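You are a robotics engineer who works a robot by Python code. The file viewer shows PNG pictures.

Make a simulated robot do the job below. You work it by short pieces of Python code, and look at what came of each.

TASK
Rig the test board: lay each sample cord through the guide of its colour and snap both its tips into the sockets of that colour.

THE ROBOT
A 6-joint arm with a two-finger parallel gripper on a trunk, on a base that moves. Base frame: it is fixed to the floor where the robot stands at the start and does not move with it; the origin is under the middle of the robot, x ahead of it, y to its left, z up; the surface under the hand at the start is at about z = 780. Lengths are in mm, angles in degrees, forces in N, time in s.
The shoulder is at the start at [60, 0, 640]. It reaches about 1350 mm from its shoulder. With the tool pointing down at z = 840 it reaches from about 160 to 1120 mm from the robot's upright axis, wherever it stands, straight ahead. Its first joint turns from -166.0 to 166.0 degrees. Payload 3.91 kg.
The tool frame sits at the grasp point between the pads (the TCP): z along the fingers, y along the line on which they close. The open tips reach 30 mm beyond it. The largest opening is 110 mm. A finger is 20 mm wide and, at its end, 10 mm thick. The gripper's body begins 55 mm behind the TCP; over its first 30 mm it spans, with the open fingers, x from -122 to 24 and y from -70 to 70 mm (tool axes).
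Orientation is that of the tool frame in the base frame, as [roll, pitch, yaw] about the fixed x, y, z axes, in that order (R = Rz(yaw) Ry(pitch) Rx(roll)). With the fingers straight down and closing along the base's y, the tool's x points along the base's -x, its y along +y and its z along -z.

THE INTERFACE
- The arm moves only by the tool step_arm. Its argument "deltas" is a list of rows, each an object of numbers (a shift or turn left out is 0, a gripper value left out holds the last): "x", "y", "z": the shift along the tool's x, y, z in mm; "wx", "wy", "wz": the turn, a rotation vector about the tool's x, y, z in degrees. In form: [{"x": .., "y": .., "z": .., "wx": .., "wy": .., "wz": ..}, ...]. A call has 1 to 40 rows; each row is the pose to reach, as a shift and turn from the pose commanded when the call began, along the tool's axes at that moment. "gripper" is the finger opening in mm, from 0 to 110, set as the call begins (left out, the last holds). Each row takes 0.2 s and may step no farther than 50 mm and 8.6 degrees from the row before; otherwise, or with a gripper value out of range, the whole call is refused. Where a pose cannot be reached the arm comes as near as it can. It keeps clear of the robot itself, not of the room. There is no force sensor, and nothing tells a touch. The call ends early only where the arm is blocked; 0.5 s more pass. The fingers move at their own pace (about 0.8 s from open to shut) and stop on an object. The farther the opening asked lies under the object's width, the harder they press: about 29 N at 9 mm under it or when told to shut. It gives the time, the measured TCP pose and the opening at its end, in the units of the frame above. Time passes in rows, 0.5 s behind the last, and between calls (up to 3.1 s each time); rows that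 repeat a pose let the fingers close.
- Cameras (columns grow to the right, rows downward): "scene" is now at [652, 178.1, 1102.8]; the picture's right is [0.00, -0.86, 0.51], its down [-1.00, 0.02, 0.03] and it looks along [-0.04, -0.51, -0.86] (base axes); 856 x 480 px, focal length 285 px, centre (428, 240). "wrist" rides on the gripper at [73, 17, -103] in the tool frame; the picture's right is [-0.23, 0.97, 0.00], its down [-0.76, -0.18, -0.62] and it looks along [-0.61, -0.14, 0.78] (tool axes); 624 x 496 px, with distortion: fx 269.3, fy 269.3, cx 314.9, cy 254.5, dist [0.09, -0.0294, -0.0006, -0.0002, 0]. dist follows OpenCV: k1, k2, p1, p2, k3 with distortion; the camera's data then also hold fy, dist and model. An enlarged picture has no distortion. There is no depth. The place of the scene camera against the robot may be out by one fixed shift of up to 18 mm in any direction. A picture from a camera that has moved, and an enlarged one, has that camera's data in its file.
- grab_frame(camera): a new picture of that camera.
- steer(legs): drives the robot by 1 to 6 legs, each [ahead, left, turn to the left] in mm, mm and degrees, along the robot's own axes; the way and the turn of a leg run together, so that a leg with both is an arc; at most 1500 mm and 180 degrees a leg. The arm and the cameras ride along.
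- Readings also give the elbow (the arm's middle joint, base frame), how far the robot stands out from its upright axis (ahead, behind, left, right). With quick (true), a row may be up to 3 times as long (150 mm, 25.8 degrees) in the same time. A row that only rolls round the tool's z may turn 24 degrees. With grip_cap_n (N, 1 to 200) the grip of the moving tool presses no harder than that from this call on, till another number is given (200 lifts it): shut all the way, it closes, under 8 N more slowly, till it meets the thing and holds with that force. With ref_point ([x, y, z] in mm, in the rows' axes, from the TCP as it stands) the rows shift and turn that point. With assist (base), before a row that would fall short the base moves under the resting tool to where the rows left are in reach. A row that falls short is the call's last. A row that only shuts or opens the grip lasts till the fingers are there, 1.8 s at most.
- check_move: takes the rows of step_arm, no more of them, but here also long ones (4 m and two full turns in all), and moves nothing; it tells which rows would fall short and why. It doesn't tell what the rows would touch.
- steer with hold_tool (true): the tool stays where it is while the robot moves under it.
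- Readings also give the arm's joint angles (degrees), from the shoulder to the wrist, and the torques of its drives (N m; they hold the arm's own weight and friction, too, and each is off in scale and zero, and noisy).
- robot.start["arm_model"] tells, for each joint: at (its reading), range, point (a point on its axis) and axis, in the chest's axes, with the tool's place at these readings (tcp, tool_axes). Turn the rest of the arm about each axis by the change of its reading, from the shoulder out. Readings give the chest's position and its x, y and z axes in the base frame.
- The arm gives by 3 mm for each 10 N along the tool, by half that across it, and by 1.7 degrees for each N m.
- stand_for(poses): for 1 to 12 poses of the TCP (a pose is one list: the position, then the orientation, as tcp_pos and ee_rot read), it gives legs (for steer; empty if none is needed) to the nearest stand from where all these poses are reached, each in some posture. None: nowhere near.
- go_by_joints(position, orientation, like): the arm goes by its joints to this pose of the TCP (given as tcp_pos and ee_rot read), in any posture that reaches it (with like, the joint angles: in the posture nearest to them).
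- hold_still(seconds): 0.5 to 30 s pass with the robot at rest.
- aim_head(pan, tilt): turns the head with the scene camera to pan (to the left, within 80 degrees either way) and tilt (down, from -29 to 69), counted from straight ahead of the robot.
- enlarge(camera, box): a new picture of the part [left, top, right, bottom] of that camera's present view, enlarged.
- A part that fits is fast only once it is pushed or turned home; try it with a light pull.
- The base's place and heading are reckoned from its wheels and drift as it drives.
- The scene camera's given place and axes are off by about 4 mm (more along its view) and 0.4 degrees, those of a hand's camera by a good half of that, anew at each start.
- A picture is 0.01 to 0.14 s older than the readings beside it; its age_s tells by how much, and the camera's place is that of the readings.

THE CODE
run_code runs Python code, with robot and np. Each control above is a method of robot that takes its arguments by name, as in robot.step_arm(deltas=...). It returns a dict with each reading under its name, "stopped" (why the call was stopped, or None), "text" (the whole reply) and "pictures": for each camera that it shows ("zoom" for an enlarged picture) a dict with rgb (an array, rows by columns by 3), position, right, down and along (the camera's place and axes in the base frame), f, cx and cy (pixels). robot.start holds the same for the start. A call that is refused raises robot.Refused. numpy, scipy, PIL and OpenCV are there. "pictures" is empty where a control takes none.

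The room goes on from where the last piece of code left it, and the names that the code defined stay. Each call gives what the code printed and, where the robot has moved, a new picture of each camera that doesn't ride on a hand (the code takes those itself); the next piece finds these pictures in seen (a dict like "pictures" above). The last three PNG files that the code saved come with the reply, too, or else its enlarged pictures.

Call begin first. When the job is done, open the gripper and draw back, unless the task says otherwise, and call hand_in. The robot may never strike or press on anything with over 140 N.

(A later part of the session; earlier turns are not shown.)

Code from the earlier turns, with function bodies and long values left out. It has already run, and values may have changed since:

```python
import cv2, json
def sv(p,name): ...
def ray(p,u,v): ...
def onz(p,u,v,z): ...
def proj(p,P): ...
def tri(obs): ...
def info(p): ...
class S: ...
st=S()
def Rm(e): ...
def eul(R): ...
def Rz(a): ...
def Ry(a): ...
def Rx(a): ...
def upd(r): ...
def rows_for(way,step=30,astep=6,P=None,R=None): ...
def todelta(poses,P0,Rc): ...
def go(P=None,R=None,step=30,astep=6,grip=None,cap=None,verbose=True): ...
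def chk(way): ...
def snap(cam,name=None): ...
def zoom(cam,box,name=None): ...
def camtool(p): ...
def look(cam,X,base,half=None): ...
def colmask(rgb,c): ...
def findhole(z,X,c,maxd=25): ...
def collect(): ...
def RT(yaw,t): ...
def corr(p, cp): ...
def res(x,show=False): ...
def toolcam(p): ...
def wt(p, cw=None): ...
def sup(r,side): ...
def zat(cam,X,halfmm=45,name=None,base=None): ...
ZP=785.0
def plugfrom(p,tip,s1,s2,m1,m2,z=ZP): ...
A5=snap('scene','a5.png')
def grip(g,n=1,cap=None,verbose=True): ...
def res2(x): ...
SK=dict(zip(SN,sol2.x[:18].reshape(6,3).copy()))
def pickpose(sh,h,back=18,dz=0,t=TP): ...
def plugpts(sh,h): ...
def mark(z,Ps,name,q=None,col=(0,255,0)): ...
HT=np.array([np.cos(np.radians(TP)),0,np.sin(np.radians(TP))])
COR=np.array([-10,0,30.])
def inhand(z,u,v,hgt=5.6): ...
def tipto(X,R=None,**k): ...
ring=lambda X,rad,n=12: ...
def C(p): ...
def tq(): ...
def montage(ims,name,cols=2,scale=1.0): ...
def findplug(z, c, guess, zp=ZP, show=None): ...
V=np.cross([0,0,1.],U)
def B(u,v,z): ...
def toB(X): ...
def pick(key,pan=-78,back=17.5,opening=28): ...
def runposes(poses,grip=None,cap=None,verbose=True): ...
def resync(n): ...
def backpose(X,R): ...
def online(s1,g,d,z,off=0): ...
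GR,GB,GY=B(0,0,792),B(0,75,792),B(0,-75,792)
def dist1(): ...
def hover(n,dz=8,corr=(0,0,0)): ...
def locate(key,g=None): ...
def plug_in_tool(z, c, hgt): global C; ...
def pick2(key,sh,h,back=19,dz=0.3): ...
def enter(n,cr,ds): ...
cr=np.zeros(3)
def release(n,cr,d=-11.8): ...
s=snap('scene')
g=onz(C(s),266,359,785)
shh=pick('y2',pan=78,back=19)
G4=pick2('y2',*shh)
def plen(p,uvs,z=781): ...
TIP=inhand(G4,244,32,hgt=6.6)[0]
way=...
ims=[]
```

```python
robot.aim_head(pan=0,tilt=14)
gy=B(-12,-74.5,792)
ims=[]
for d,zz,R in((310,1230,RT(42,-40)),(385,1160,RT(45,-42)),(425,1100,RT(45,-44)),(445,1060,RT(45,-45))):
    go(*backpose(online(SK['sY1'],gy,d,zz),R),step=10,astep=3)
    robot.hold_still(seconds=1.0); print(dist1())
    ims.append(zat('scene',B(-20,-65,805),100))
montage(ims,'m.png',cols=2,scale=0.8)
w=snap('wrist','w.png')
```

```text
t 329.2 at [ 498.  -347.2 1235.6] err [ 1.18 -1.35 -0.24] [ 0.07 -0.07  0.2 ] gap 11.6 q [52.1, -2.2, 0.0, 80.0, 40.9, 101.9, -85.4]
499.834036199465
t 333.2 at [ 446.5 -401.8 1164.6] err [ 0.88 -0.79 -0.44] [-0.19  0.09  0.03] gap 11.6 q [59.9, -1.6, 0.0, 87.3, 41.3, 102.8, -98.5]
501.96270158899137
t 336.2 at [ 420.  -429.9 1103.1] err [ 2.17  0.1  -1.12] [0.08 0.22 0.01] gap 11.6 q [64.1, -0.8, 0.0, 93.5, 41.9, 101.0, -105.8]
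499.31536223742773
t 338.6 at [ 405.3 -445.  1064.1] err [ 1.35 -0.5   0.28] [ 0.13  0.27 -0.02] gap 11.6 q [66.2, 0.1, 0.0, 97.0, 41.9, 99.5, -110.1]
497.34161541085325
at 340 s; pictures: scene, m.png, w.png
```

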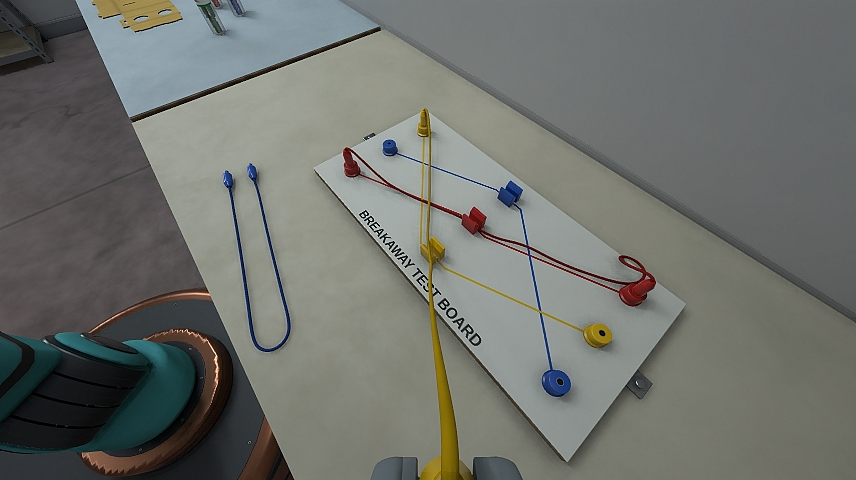

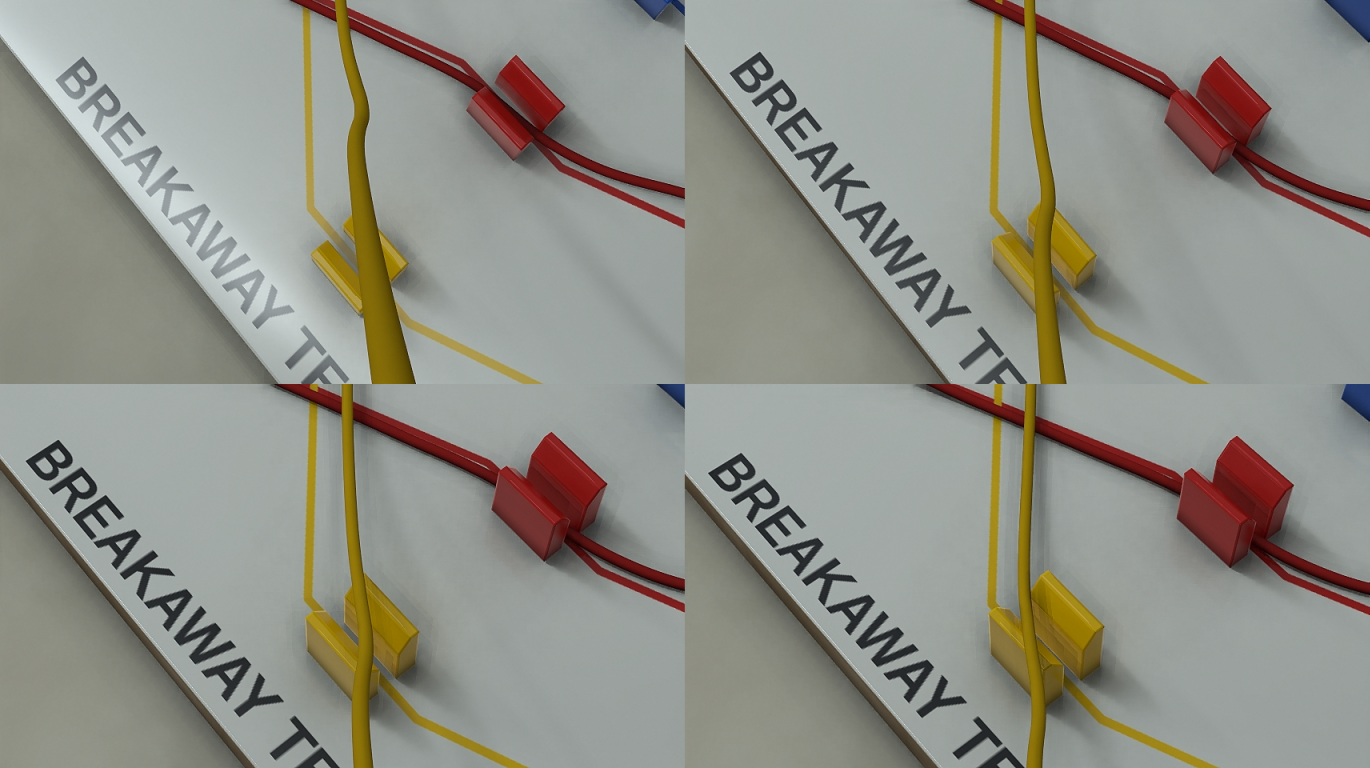

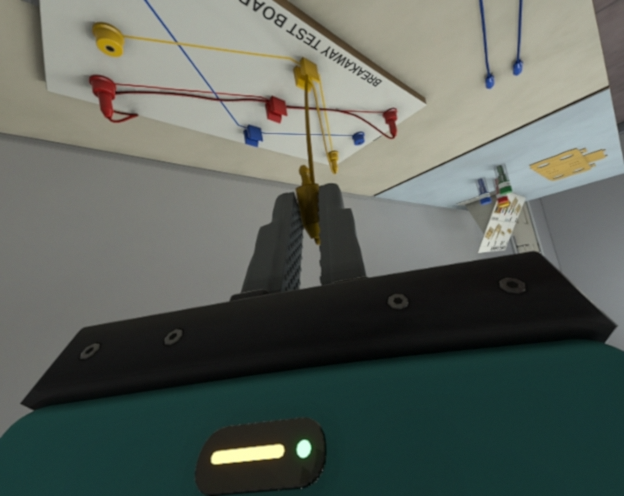

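```python
ims=[]
for du,dv,zz,R in((170,-110,1030,RT(48,-46)),(190,-60,1015,RT(52,-48)),(200,-10,1000,RT(56,-50)),(200,30,975,RT(60,-52))):
    go(*backpose(B(du,-75+dv,zz),R),step=8,astep=3)
    robot.hold_still(seconds=1.0); print(dist1())
    ims.append(zat('scene',B(-5,-70,805),80))
montage(ims,'m.png',cols=2,scale=0.8)
```

```text
t 341.3 at [ 420.2 -468.1 1032.6] err [ 1.18  0.69 -0.81] [ 0.17  0.04 -0.06] gap 11.6 q [65.8, 3.8, 0.0, 96.2, 41.8, 99.5, -114.0]
491.88342785683597
t 344.4 at [ 468.9 -494.2 1016.6] err [ 0.78  0.32 -0.99] [ 0.04 -0.11  0.03] gap 11.6 q [62.9, 9.3, 0.0, 91.9, 43.2, 100.1, -115.5]
477.6311547455456
t 347.6 at [ 518.  -510.7 1000.6] err [-0.25 -0.51 -1.16] [ 0.08 -0.06  0.  ] gap 11.6 q [60.0, 14.3, 0.0, 87.5, 44.7, 101.3, -116.3]
460.9229185978302
t 350.7 at [ 560.7 -514.9  976.3] err [ 1.25 -0.05  0.36] [-0.23 -0.01  0.14] gap 11.6 q [57.3, 18.4, 0.0, 85.0, 45.6, 102.0, -118.3]
440.1866762552164
at 352 s; pictures: scene, m.png
```

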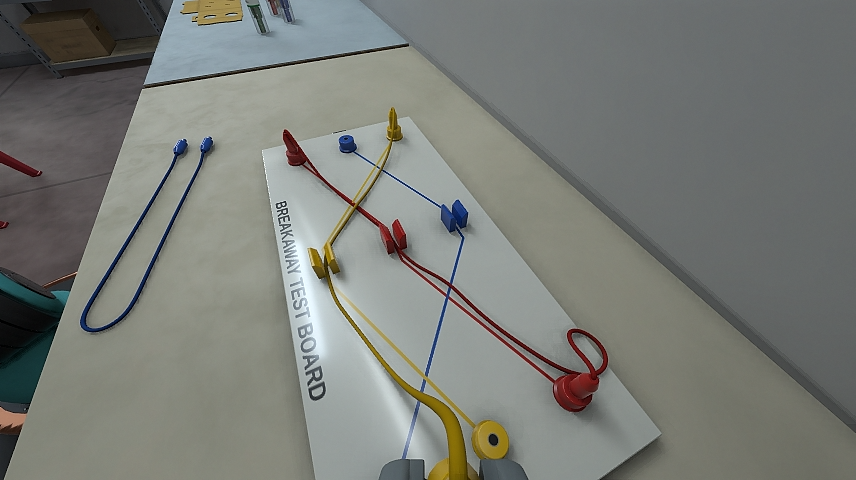

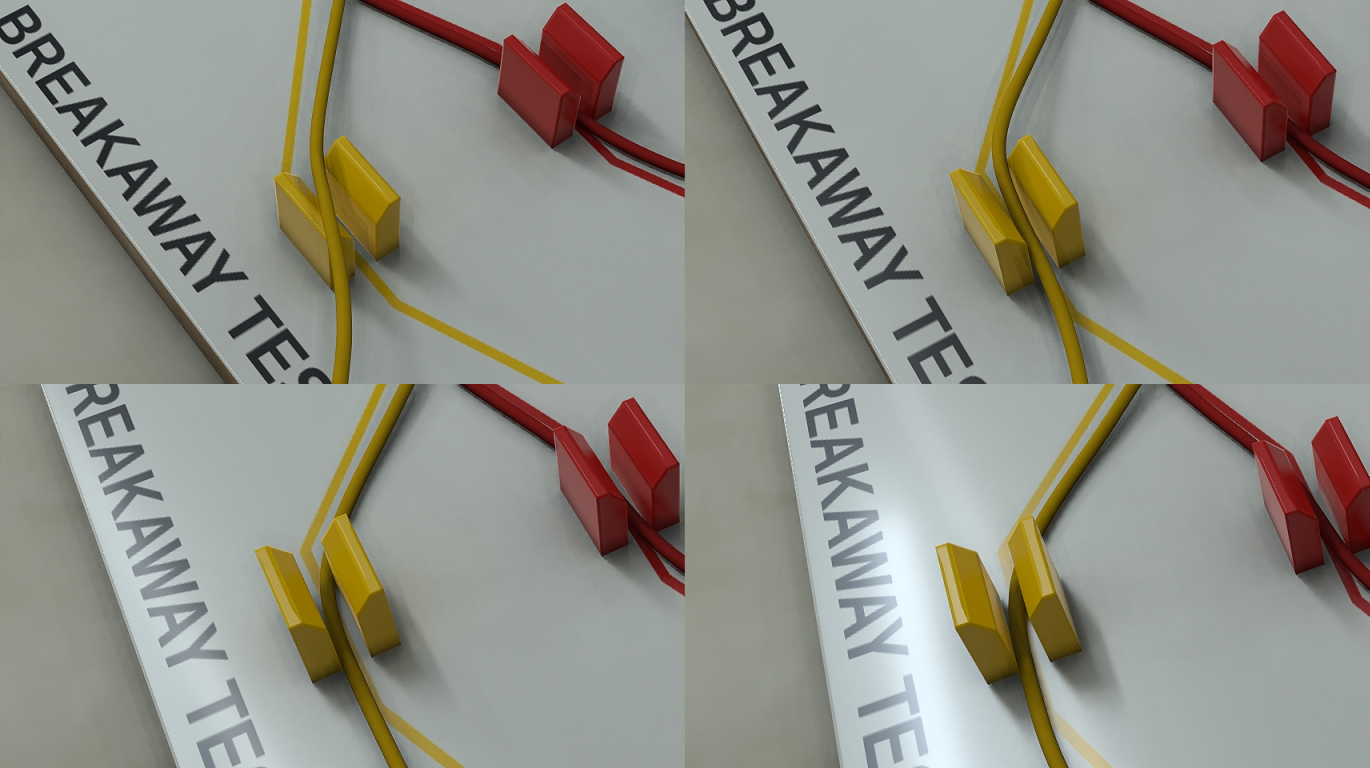

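```python
resync(6)
RI=RT(66,-55)
tipto(SK['sY2']+8*V+[0,0,85],RI,step=10,astep=3)
tipto(SK['sY2']+4*V+[0,0,30],RI,step=10)
robot.aim_head(pan=0,tilt=24)
hz,hs=hover('sY2')
```

```text
mean err [ 1.08  0.01 -0.57  0.04  0.06  0.02]
t 353.6 at [ 614.3 -522.5  934. ] err [-0.06 -0.8   0.84] [0.05 0.1  0.16] gap 11.6 q [54.3, 24.6, 0.0, 81.1, 46.7, 104.0, -121.2]
t 355.3 at [ 610.6 -520.9  878. ] err [ 0.23  0.42 -0.16] [ 0.41 -0.06  0.16] gap 11.6 q [54.5, 25.6, 0.0, 85.5, 45.9, 100.5, -125.4]
t 357.6 at [ 606.5 -521.7  856.2] err [ 0.11 -0.75  0.04] [ 0.41 -0.06  0.16] gap 11.6 q [54.7, 26.1, 0.0, 87.2, 45.5, 99.1, -127.1]
[  0.5  -46.47  -1.16 -20.06   0.99   0.87   0.1 ]
at 358 s; pictures: scene, z1.png, z2.png
```

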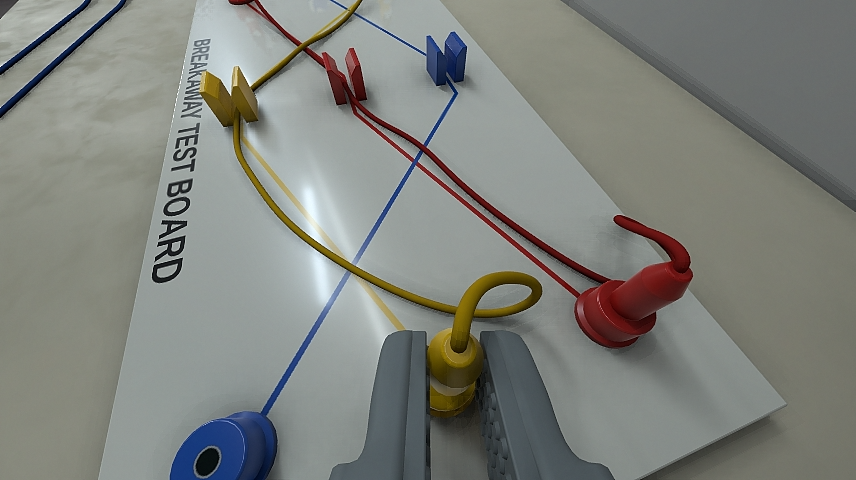

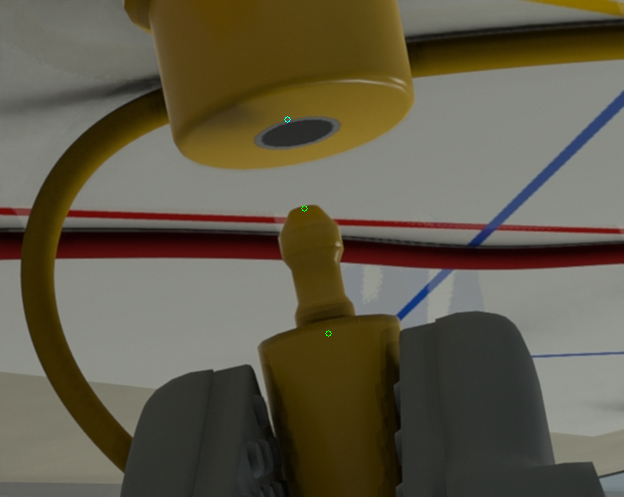

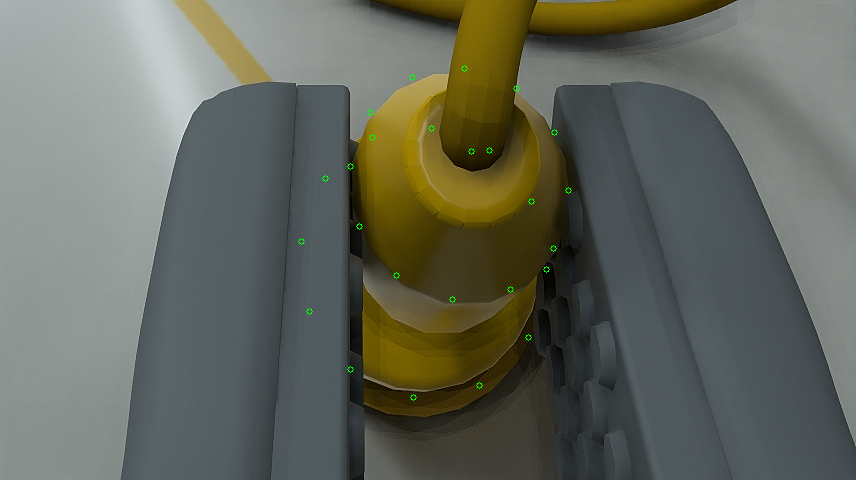

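```python
fw=Rz(66)@np.array([1.,0,0]); cr=0.7*fw+0.7*st.R[:,1]
montage(enter('sY2',cr,(2.5,-2.5)),'m.png')
```

```text
t 358.5 at [ 606.2 -520.2  850.9] err [ 0.16 -0.17  0.24] [ 0.41 -0.06  0.16] gap 11.6 q [54.7, 26.2, 0.0, 87.7, 45.5, 98.7, -127.5]
2.5 [ -0.29 -44.92  -1.43 -19.9    1.     0.88   0.08]
t 359.2 at [ 606.3 -520.1  846.7] err [ 0.26 -0.07  1.04] [ 0.39 -0.11  0.08] gap 11.6 q [54.7, 26.3, 0.0, 87.9, 45.5, 98.4, -127.8]
-2.5 [  0.99 -43.45  -2.08 -19.42   0.66   0.68   0.05]
at 359 s; pictures: scene, m.png
```

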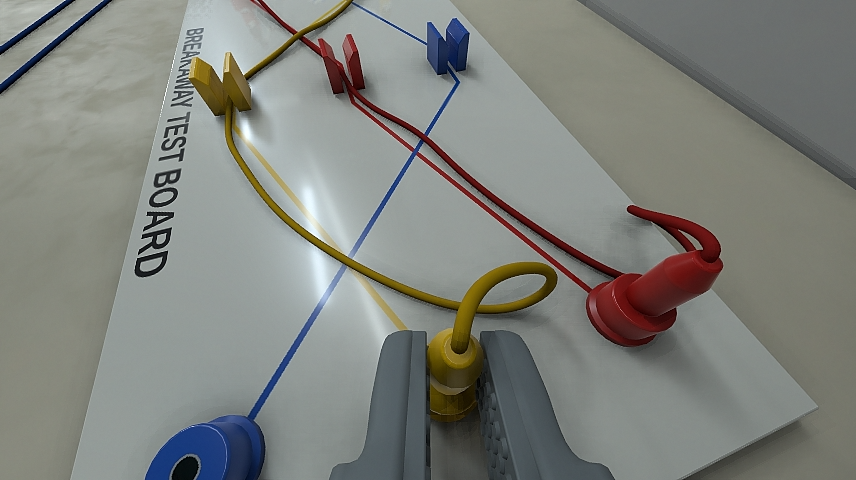

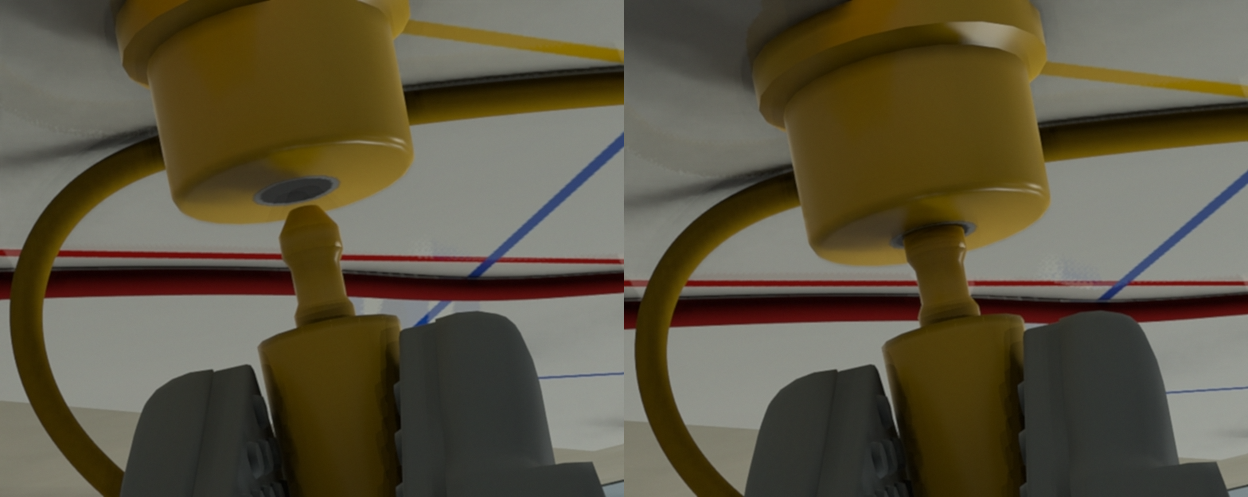

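```python
ims=enter('sY2',cr,(-7,-10.5,-13,-15,-11,-8.5))
montage(ims,'m.png',cols=3,scale=0.75)
```

```text
t 360.0 at [ 606.1 -519.1  843.2] err [0.06 0.93 2.04] [ 0.43 -0.25  0.22] gap 11.6 q [54.7, 26.6, 0.0, 88.1, 45.7, 98.4, -128.1]
-7 [  1.85 -41.57  -1.97 -17.7   -0.01  -0.01   0.14]
t 360.6 at [ 605.4 -520.4  841.4] err [-0.64 -0.37  3.74] [ 0.53 -0.3   0.02] gap 11.6 q [54.7, 26.7, 0.0, 88.1, 45.7, 98.3, -128.2]
-10.5 [ -0.34 -38.32  -1.41 -16.23  -0.33  -0.68   0.15]
t 361.2 at [ 607.6 -520.9  838.2] err [ 1.56 -0.87  3.04] [ 0.5  -0.35  0.04] gap 11.6 q [54.8, 26.7, 0.0, 88.4, 45.8, 98.0, -128.5]
-13 [  1.86 -39.84  -1.4  -16.97  -0.68   0.05   0.12]
t 361.5 at [ 607.7 -520.9  837.8] err [ 1.66 -0.87  4.64] [ 0.53 -0.3   0.12] gap 11.6 q [54.7, 26.8, 0.0, 88.4, 45.8, 98.0, -128.5]
-15 [  0.34 -37.71  -1.81 -15.13  -0.66  -0.63   0.12]
t 362.1 at [ 607.7 -521.   837.8] err [ 1.66 -0.97  0.64] [ 0.64 -0.28  0.1 ] gap 11.6 q [54.8, 26.8, 0.0, 88.4, 45.8, 98.1, -128.5]
-11 [  1.79 -43.48  -1.45 -17.85  -0.16   0.38   0.15]
t 362.6 at [ 607.8 -520.7  838. ] err [ 1.76 -0.67 -1.66] [ 0.18 -0.08  0.2 ] gap 11.6 q [54.7, 26.6, 0.0, 88.5, 45.5, 97.8, -128.4]
-8.5 [  1.36 -49.71  -1.64 -21.5    1.15   1.72   0.21]
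at 363 s; pictures: scene, m.png
```

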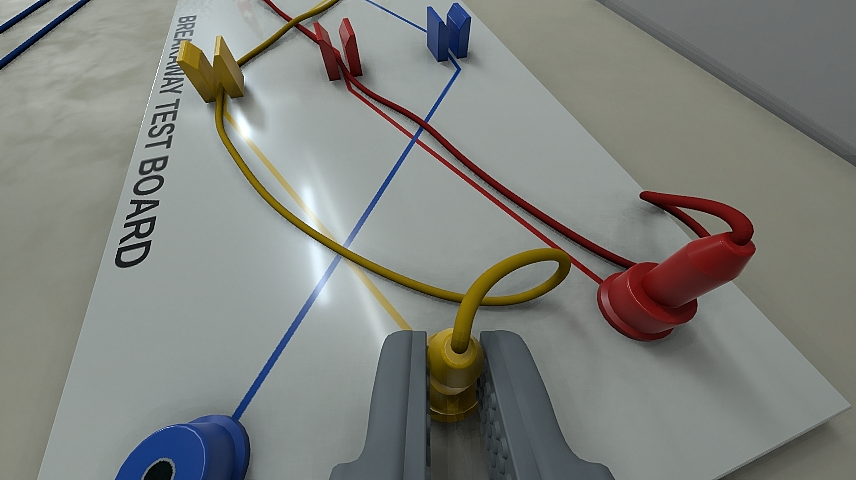

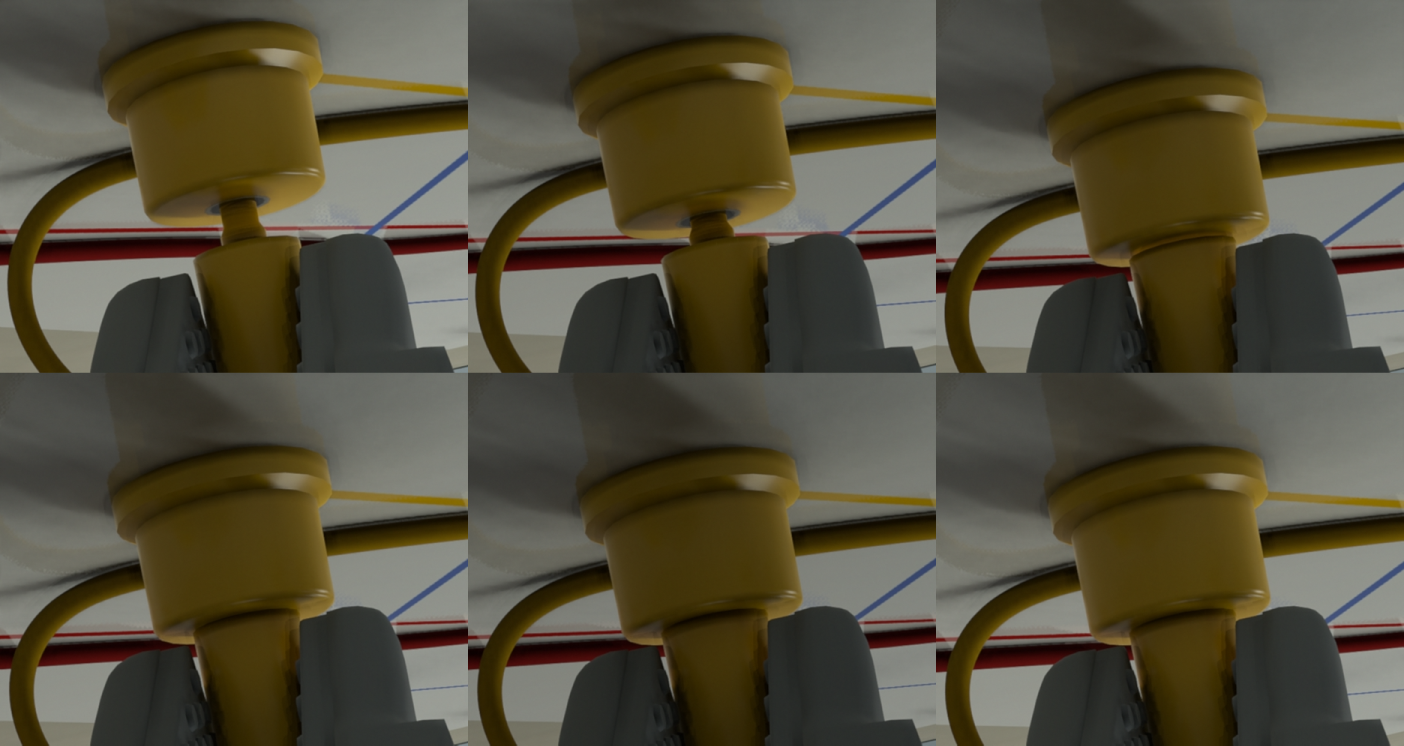

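```python
release('sY2',cr,-10.5)
go([480,-220,1070],RT(0,0))
```

```text
t 363.0 at [ 607.8 -520.7  838.1] err [ 1.76 -0.67  0.44] [0.11 0.01 0.08] gap 11.6 q [54.7, 26.5, 0.0, 88.5, 45.4, 97.8, -128.4]
[  0.95 -47.47  -1.44 -21.62   1.38   1.35   0.18]
t 363.8 at [ 607.7 -521.2  838.5] err [ 1.66 -1.17  0.84] [0.16 0.12 0.15] gap 27.8 q [54.7, 26.6, 0.0, 88.3, 45.4, 97.9, -128.3]
t 364.9 at [ 591.6 -553.7  864.4] err [0.56 0.   0.93] [0.16 0.12 0.15] gap 27.8 q [56.8, 27.6, 0.0, 84.0, 44.7, 101.7, -127.2]
t 367.7 at [ 592.5 -554.7  973.9] err [ 1.46 -1.    0.43] [0.07 0.16 0.05] gap 27.8 q [56.8, 25.3, 0.0, 75.8, 46.7, 109.0, -119.5]
t 370.9 at [ 480.5 -220.7 1070.4] err [ 0.5 -0.7  0.4] [-0.3 -0.2  0.1] gap 27.8 q [27.6, -11.9, 0.0, 101.8, -0.1, 89.7, -27.7]
at 371 s; pictures: scene, z1.png
```

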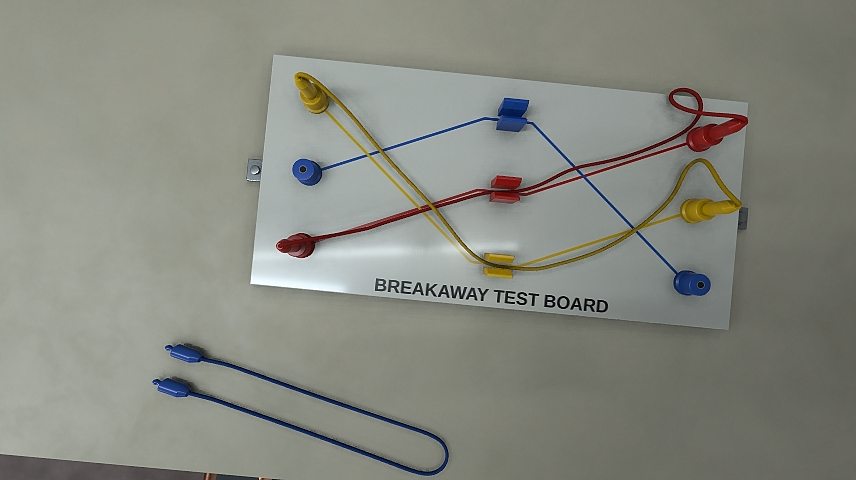

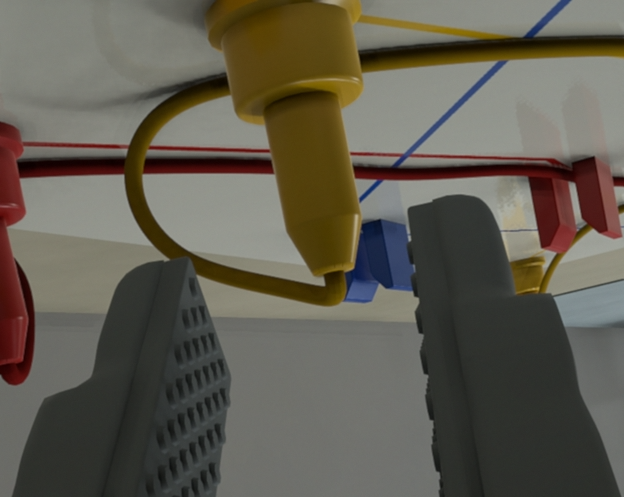

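```python
resync(3)
go([420,-50,1050])
locate('b1')
go(st.P+[60,0,40])
go(R=RT(-60,10))
shh=pick('b1',pan=-78,back=19)
```

```text
mean err [ 0.84 -0.57  0.59 -0.02  0.02  0.1 ]
t 373.6 at [ 418.2  -48.  1048.7] err [-1.8  2.  -1.3] [-0.08 -0.22  0.  ] gap 27.8 q [7.8, -22.8, 0.0, 112.3, -0.1, 90.2, -7.9]
t 374.9 at [ 358.4   32.1 1048.5] err [-1.42 -0.37 -1.5 ] [-0.3 -0.2  0.1] gap 27.8 q [-6.5, -28.9, 0.0, 116.1, -0.3, 92.5, 6.4]
t 376.2 at [358.5  33.2 933.6] err [-1.32  0.73 -1.4 ] [-0.1 -0.2 -0. ] gap 27.8 q [-6.4, -29.2, 0.0, 128.2, -0.2, 80.7, 6.3]
plug [467.95  42.81 784.6 ] az 70.8 fit 0.95
t 377.3 at [419.7  33.6 973.8] err [-0.12  1.13 -1.2 ] [-0.1 -0.2 -0. ] gap 27.8 q [-5.3, -23.1, 0.0, 120.4, -0.1, 82.5, 5.2]
t 380.0 at [420.   34.  974.3] err [ 0.18  1.53 -0.7 ] [-0.  -0.  -0.2] gap 27.8 q [-0.3, -21.3, 0.0, 119.5, 8.6, 86.8, 59.6]
t 384.4 at [458.   17.1 928.8] err [-0.72  0.74 -0.11] [ 0.04 -0.19  0.03] gap 27.8 q [14.7, -20.8, 0.0, 127.5, 36.6, 73.7, 83.5]
t 385.6 at [458.5  17.  833.4] err [-0.22  0.64 -0.51] [ 0.04 -0.19  0.13] gap 27.8 q [14.9, -17.5, 0.0, 135.6, 39.3, 64.8, 75.8]
[507.0, 305.0, 305.0, 305.0]
plug [467.46  43.43 785.  ] az 70.8 fit 0.925
diff [-0.5   0.62  0.4 ]
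at 386 s; pictures: scene, z2.png, z1.png
```

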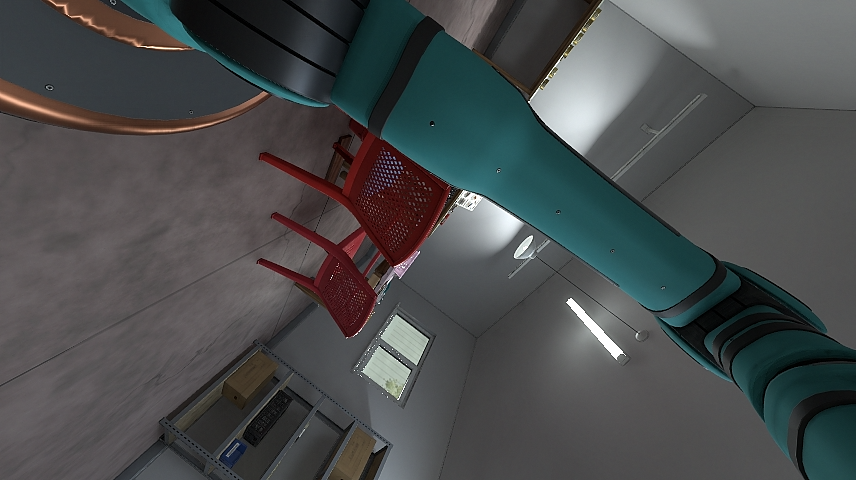

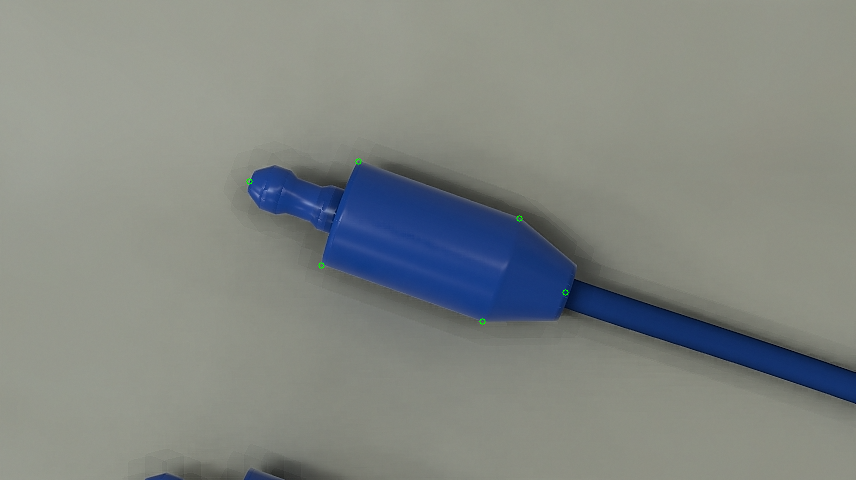

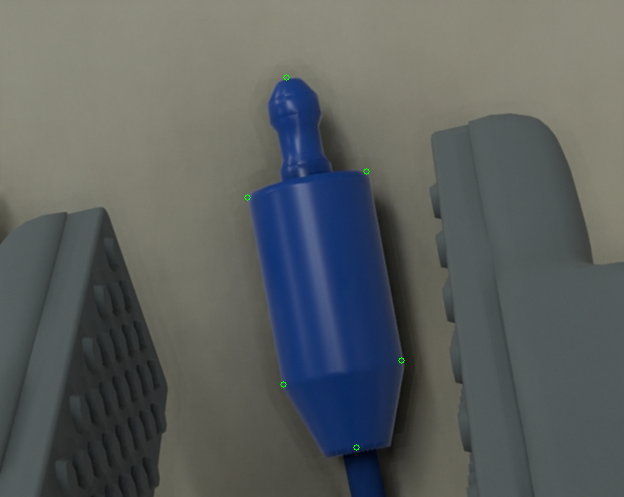

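```python
resync(7)
G5=pick2('b1',*shh)
```

```text
mean err [-0.78  0.92 -0.96 -0.07 -0.17  0.01]
t 386.5 at [459.2  15.6 815.4] err [ 0.73 -1.07  0.19] [ 0.04 -0.19  0.13] gap 27.8 q [14.9, -16.5, 0.0, 136.9, 40.0, 63.1, 74.3]
[ -0.46  -6.04  -1.18 -19.56   0.81   0.29   0.09]
plug [-4.6   0.46  0.1 ] az 179.7 fit 0.838
corr [ -8.21 -22.13   0.  ]
Traceback (most recent call last):
  File "code59", line 3, in <module>
    G5=pick2('b1',*shh)
  File "code45", line 19, in pick2
    if np.linalg.norm(d)>4: raise RuntimeError('big corr')
                            ^^^^^^^^^^^^^^^^^^^^^^^^^^^^^^
RuntimeError: big corr
at 386 s; pictures: scene, 703_zoom.png
```

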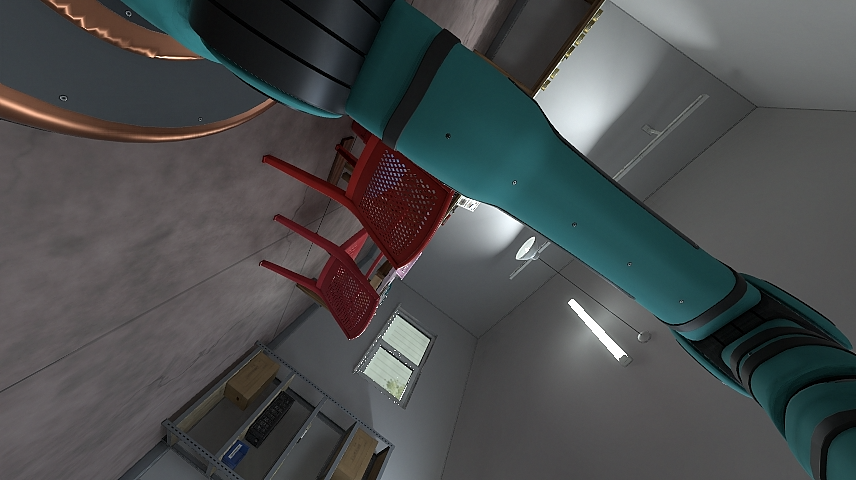

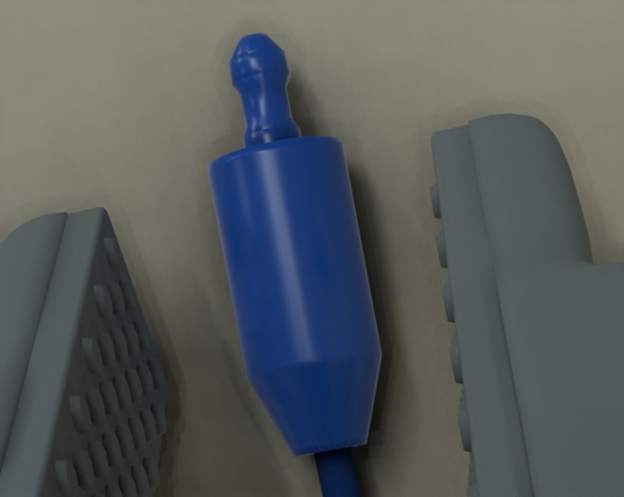

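```python
HINT=[None]
def findplug(z,c,guess,zp=ZP,show=None):
    q=C(z); N=700; sc=10.
    gx,gy=np.meshgrid((np.arange(N)-N/2)/sc+guess[0],(np.arange(N)-N/2)/sc+guess[1])
    uv=proj(q,np.stack([gx.ravel(),gy.ravel(),np.full(N*N,zp)],1)).astype(np.float32)
    im=cv2.remap(z['rgb'],uv[:,0].reshape(N,N),uv[:,1].reshape(N,N),cv2.INTER_LINEAR)
    m=colmask(im,c).astype(np.uint8); m=cv2.morphologyEx(m,cv2.MORPH_CLOSE,np.ones((9,9),np.uint8))
    dt=cv2.distanceTransform(m,cv2.DIST_L2,5)
    n,lab,stt,cen=cv2.connectedComponentsWithStats((dt>45).astype(np.uint8))
    i=1+np.argmin([np.linalg.norm(cen[k]-N/2) for k in range(1,n)]); c0=(cen[i]-N/2)/sc
    s=np.arange(-36,16,0.4); t=np.arange(-9,9.01,0.3); Sg,Tg=np.meshgrid(s,t)
    prof=np.interp(Sg,[-40,-28.1,-28,-20,0,0.05,2,3,6,8,9.5,11.2,11.25,20],[1.8,1.8,3.3,6.4,6.4,2.6,2.4,2.1,2.1,2.75,2.6,1.1,-1,-1])
    Wt=np.where(np.abs(Tg)<prof,1.,-1.); mf=cv2.GaussianBlur(m.astype(np.float32),(0,0),2)*2-1
    def score(x):
        h=np.array([np.cos(x[2]),np.sin(x[2])]); nn=np.array([-h[1],h[0]])
        X=x[0]+Sg*h[0]+Tg*nn[0]; Y=x[1]+Sg*h[1]+Tg*nn[1]
        return -np.mean(Wt*cv2.remap(mf,(X*sc+N/2).astype(np.float32),(Y*sc+N/2).astype(np.float32),cv2.INTER_LINEAR,borderValue=-1))
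    angs=np.arange(-12,13,3) if z['cam']=='fake' else np.arange(0,360,3)
    c_=[np.r_[c0+L*np.array([np.cos(a),np.sin(a)]),a] for a in np.radians(angs) for L in (10,11,12,13)]
    x=min(c_,key=score)
    from scipy.optimize import minimize
    o=minimize(score,x,method='Nelder-Mead',options=dict(initial_simplex=np.vstack([x,x+np.diag([1,1,0.05])]),xatol=1e-3,fatol=1e-5))
    x=o.x; sh=np.array([guess[0]+x[0],guess[1]+x[1],zp]); h=np.array([np.cos(x[2]),np.sin(x[2]),0])
    print('plug',sh,'az',round(np.degrees(x[2]),1),'fit',round(-o.fun,3))
    if show: mark(z,plugpts(sh,h),show)
    return sh,h
G5=pick2('b1',*shh)
```

```text
t 386.7 at [459.   15.6 815.4] err [ 0.53 -1.07  0.19] [-0.05 -0.15  0.24] gap 27.8 q [14.9, -16.6, 0.0, 136.9, 39.9, 63.1, 74.3]
[  0.81  -6.49  -1.43 -19.82   0.71   0.37   0.11]
plug [20.5  0.5  0.1] az -0.0 fit 0.918
corr [ 0.02  1.58 -0.  ]
t 387.5 at [458.4  17.2 811.6] err [-0.09 -0.74  0.39] [-0.05 -0.15  0.24] gap 27.8 q [14.8, -16.4, 0.0, 137.3, 40.1, 62.6, 74.0]
[ -0.3   -6.16  -1.45 -19.01   0.84   0.25   0.13]
t 388.1 at [458.9  17.6 810.3] err [ 0.41 -0.34  1.09] [-0.05 -0.15  0.24] gap 27.7 q [14.7, -16.3, 0.0, 137.4, 40.2, 62.5, 74.0]
[ 0.67  1.54  0.23  0.09 -0.31  0.12 -0.02]
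plug [19.11 -0.4   6.4 ] az -0.1 fit 0.901
t 388.9 at [458.7  17.7 810.3] err [ 0.21 -0.24  1.09] [0.12 0.04 0.31] gap 11.8 q [14.7, -16.3, 0.0, 137.3, 40.2, 62.6, 74.1]
[ 1.04  1.24  0.48  0.49 -0.16 -0.24  0.04]
t 390.3 at [459.9  17.3 849.9] err [ 1.41 -0.64  0.69] [ 0.09 -0.03  0.25] gap 11.5 q [14.6, -18.1, 0.0, 134.2, 38.7, 66.3, 77.6]
at 390 s; pictures: scene, m.png
```

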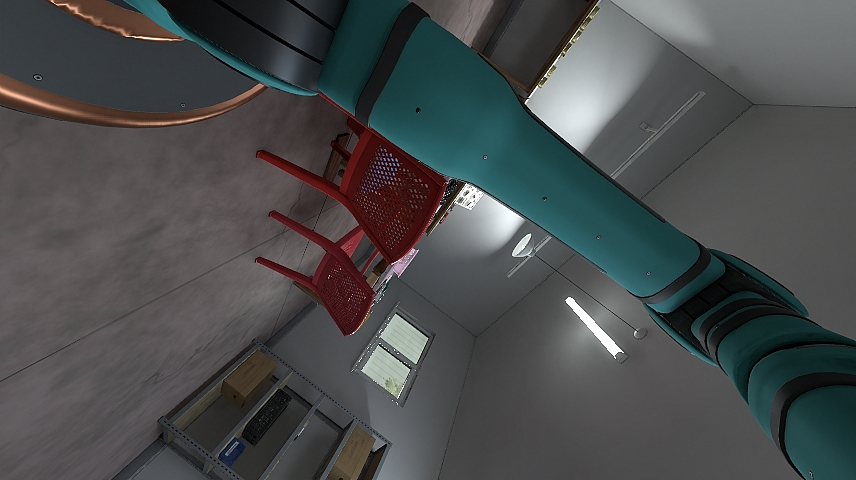

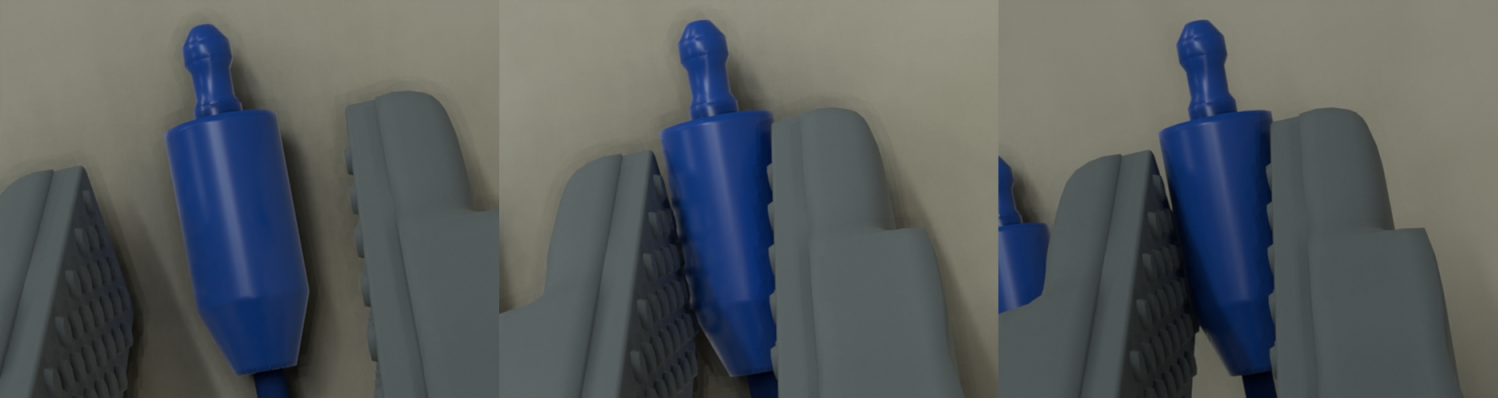

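```python
TIP=inhand(G5,251,26,hgt=7.5)[0]; TIP[1]=0; print(TIP,(TIP-COR)@HT); BACK=TIP-39.3*HT
go(st.P+[20,-30,120],step=25)
go([520,-90,1000],RT(-100,0),step=20,astep=5)
robot.aim_head(pan=0,tilt=24)
RI=RT(-95,-55)
tipto(B(-150,-40,940),RI,step=20,astep=5)
tipto(B(-175,-8,880),step=12)
snap('scene','s1.png')
tipto(SK['sB1']+[0,0,25],step=10)
hz,hs=hover('sB1')
```

```text
[18.96  0.   41.12] 30.09829290788689
t 392.1 at [478.3 -12.7 969.1] err [-0.19 -0.64 -0.11] [0.12 0.04 0.31] gap 11.5 q [18.1, -18.6, 0.0, 121.7, 35.8, 78.7, 83.1]
t 394.5 at [ 520.1  -90.7 1000.8] err [ 0.1 -0.7  0.8] [-0.08  0.12 -0.1 ] gap 11.5 q [11.1, -12.3, 0.0, 109.5, 0.0, 82.8, 89.0]
t 399.3 at [ 610.4 -124.8  979.3] err [-0.64 -1.19  0.19] [ 0.  -0.   0.1] gap 11.5 q [-4.5, -1.4, 0.0, 110.4, -54.1, 86.5, 111.0]
t 401.5 at [ 645.5 -101.4  918.5] err [ 0.26  0.32 -0.61] [0.   0.06 0.02] gap 11.5 q [-6.2, 3.8, 0.0, 111.2, -53.9, 84.3, 116.9]
t 403.1 at [655.6 -77.6 874.4] err [ 0.1  -0.69  0.33] [0.   0.06 0.12] gap 11.5 q [-8.4, 6.6, 0.0, 112.9, -53.4, 83.2, 121.6]
t 404.3 at [656.1 -77.7 857.7] err [ 0.6  -0.79  0.63] [ 0.  -0.   0.1] gap 11.5 q [-8.4, 7.4, 0.0, 113.9, -53.6, 82.1, 123.1]
[ -0.01 -27.89  -1.27 -19.4   -0.86   0.75   0.2 ]
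at 404 s; pictures: scene, s1.png, z1.png, z2.png
```

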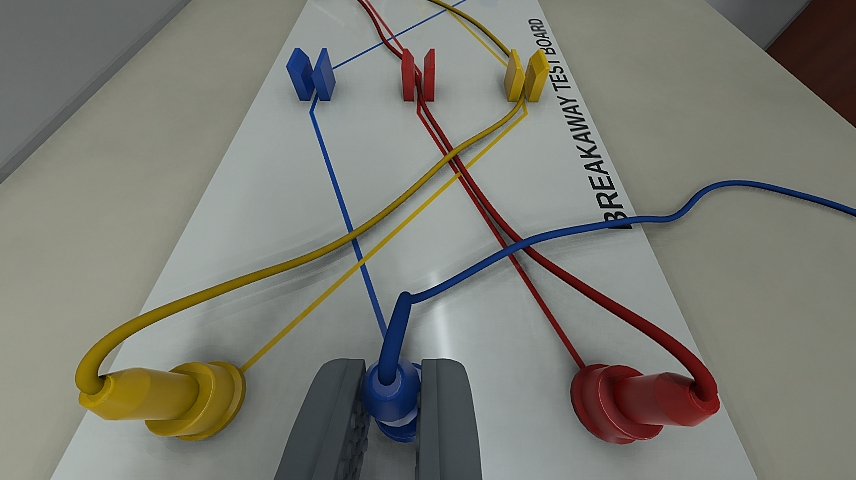

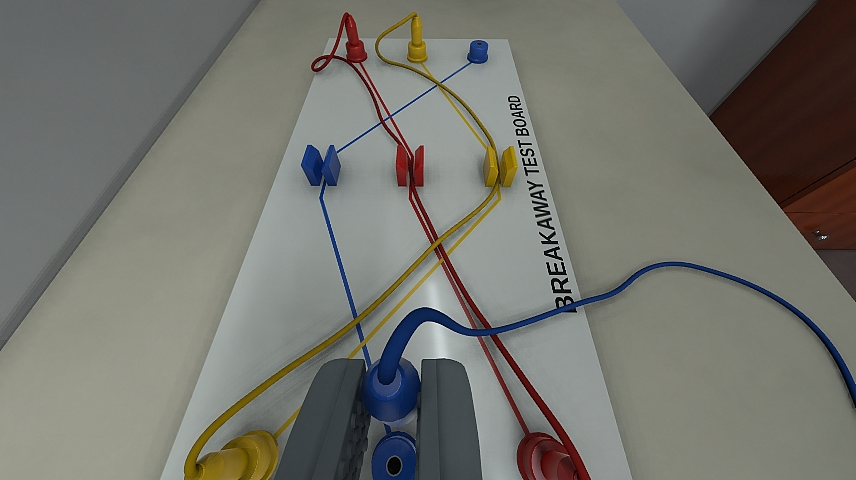

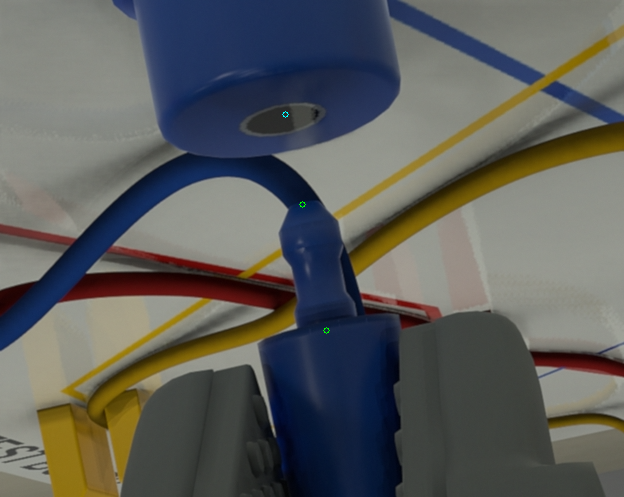

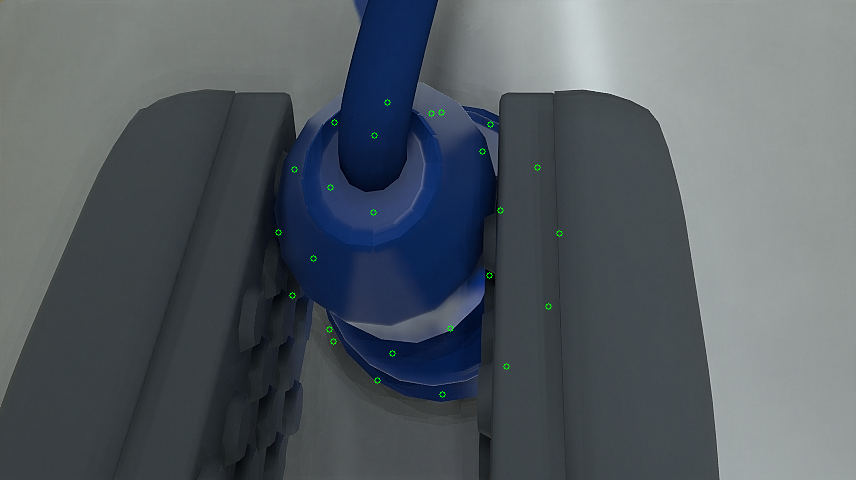

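```python
def tiltfit(hs,n,yaw,back,cone,shedge,sock):
    q=C(hs); tz=(st.P+st.R@TIP)[2]; fw=Rz(yaw)@np.array([1.,0,0])
    a=[(39.3,onz(q,*back,tz+39.3)@fw),(31.3,onz(q,*cone,tz+31.3)@fw+6.4),(11.2,onz(q,*shedge,tz+11.2)@fw+6.4)]
    sk=onz(q,*sock,SK[n][2]-0.5)@fw+11
    a=np.array(a); a[:,1]-=sk; k=np.polyfit(a[:,0],a[:,1],1); print(a.T,'tilt',np.degrees(k[0]),'tip fwd of socket',k[1]); return k,fw
k,fw=tiltfit(hs,'sB1',-95,(373,175),(390,324),(412,343),(438,385))
```

```text
[[39.3  31.3  11.2 ]
 [ 1.03  0.7  -0.9 ]] tilt 4.058019455086964 tip fwd of socket -1.654953714352223
at 404 s; pictures: none, as the robot has not moved
```

```python
TIP=inhand(hz,305,203,hgt=9.3)[0]; print(TIP); TIP[1]=0
RI=RT(-95,-58); cr=-0.7*RI[:,1]
tipto(SK['sB1']+cr+[0,0,6],RI,step=4)
montage(enter('sB1',cr,(2,-3)),'m.png')
```

```text
[19.62  0.5  39.38]
t 405.1 at [654.6 -77.3 853.2] err [-0.22 -0.65 -0.26] [0.1  0.04 0.02] gap 11.5 q [-9.0, 7.9, 0.0, 114.5, -55.9, 83.4, 124.7]
t 405.9 at [654.4 -76.6 848.8] err [-0.42  0.05 -0.66] [0.1  0.04 0.02] gap 11.5 q [-9.0, 8.2, 0.0, 114.8, -55.9, 83.2, 125.0]
2 [  0.33 -28.37  -0.83 -19.02  -0.9    0.86   0.17]
t 406.7 at [655.5 -76.7 844.7] err [ 0.68 -0.05  0.24] [ 0. -0.  0.] gap 11.5 q [-9.0, 8.4, 0.0, 115.0, -56.1, 82.9, 125.5]
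-3 [ -0.42 -27.85  -1.11 -18.18  -0.13   0.72   0.11]
at 407 s; pictures: scene, m.png
```

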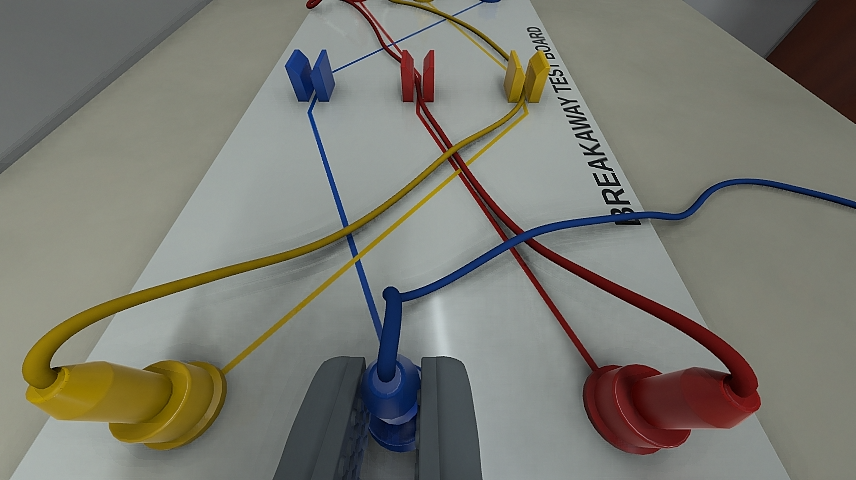

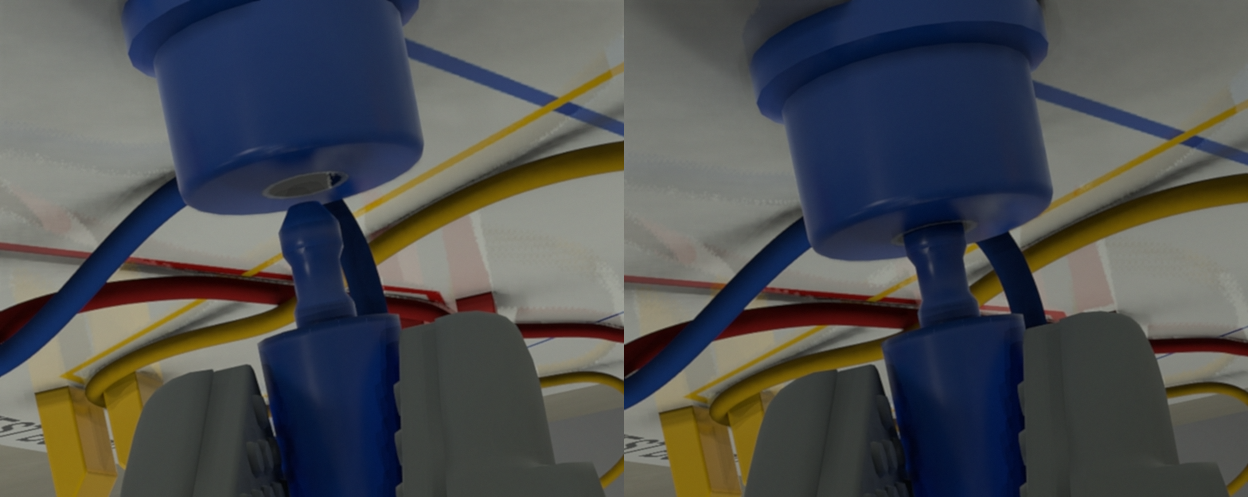

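```python
ims=enter('sB1',cr,(-7,-10.5,-13,-15.5,-11.5,-9.3))
montage(ims,'m.png',cols=3,scale=0.75)
```

```text
t 407.5 at [655.7 -76.2 841.3] err [0.88 0.45 0.84] [-0.31 -0.08 -0.03] gap 11.5 q [-9.0, 8.6, 0.0, 115.2, -56.2, 82.9, 125.9]
-7 [ -1.   -25.8   -1.41 -15.94   0.3    0.2    0.17]
t 408.1 at [655.1 -76.6 840.1] err [0.28 0.05 3.14] [-0.5  -0.01 -0.11] gap 11.5 q [-9.1, 8.8, 0.0, 115.3, -56.4, 82.9, 126.2]
-10.5 [ -2.01 -23.13  -1.43 -14.04   1.16  -0.5    0.07]
t 408.7 at [656.2 -77.1 837.8] err [ 1.38 -0.45  3.34] [-0.4   0.03  0.  ] gap 11.5 q [-9.1, 9.0, 0.0, 115.4, -56.4, 82.7, 126.4]
-13 [ -1.09 -24.76  -1.26 -15.89   0.68  -0.48   0.09]
t 409.1 at [655.5 -76.2 837.2] err [0.68 0.45 5.24] [-0.6   0.   -0.01] gap 11.5 q [-9.1, 9.1, 0.0, 115.5, -56.6, 82.8, 126.6]
-15.5 [ -1.85 -21.71  -1.21 -12.82   1.64  -1.05   0.12]
t 409.8 at [655.6 -76.3 837.3] err [0.78 0.35 1.34] [-0.29  0.13 -0.17] gap 11.5 q [-9.0, 9.0, 0.0, 115.4, -56.3, 82.7, 126.3]
-11.5 [ -1.05 -27.59  -2.14 -18.39  -0.02   0.05   0.13]
t 410.2 at [655.6 -76.5 837.5] err [ 0.78  0.15 -0.66] [0.01 0.11 0.13] gap 11.5 q [-9.0, 8.9, 0.0, 115.4, -56.1, 82.5, 126.1]
-9.3 [ -0.76 -31.27  -1.22 -21.47  -1.26   1.19   0.15]
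at 410 s; pictures: scene, m.png
```

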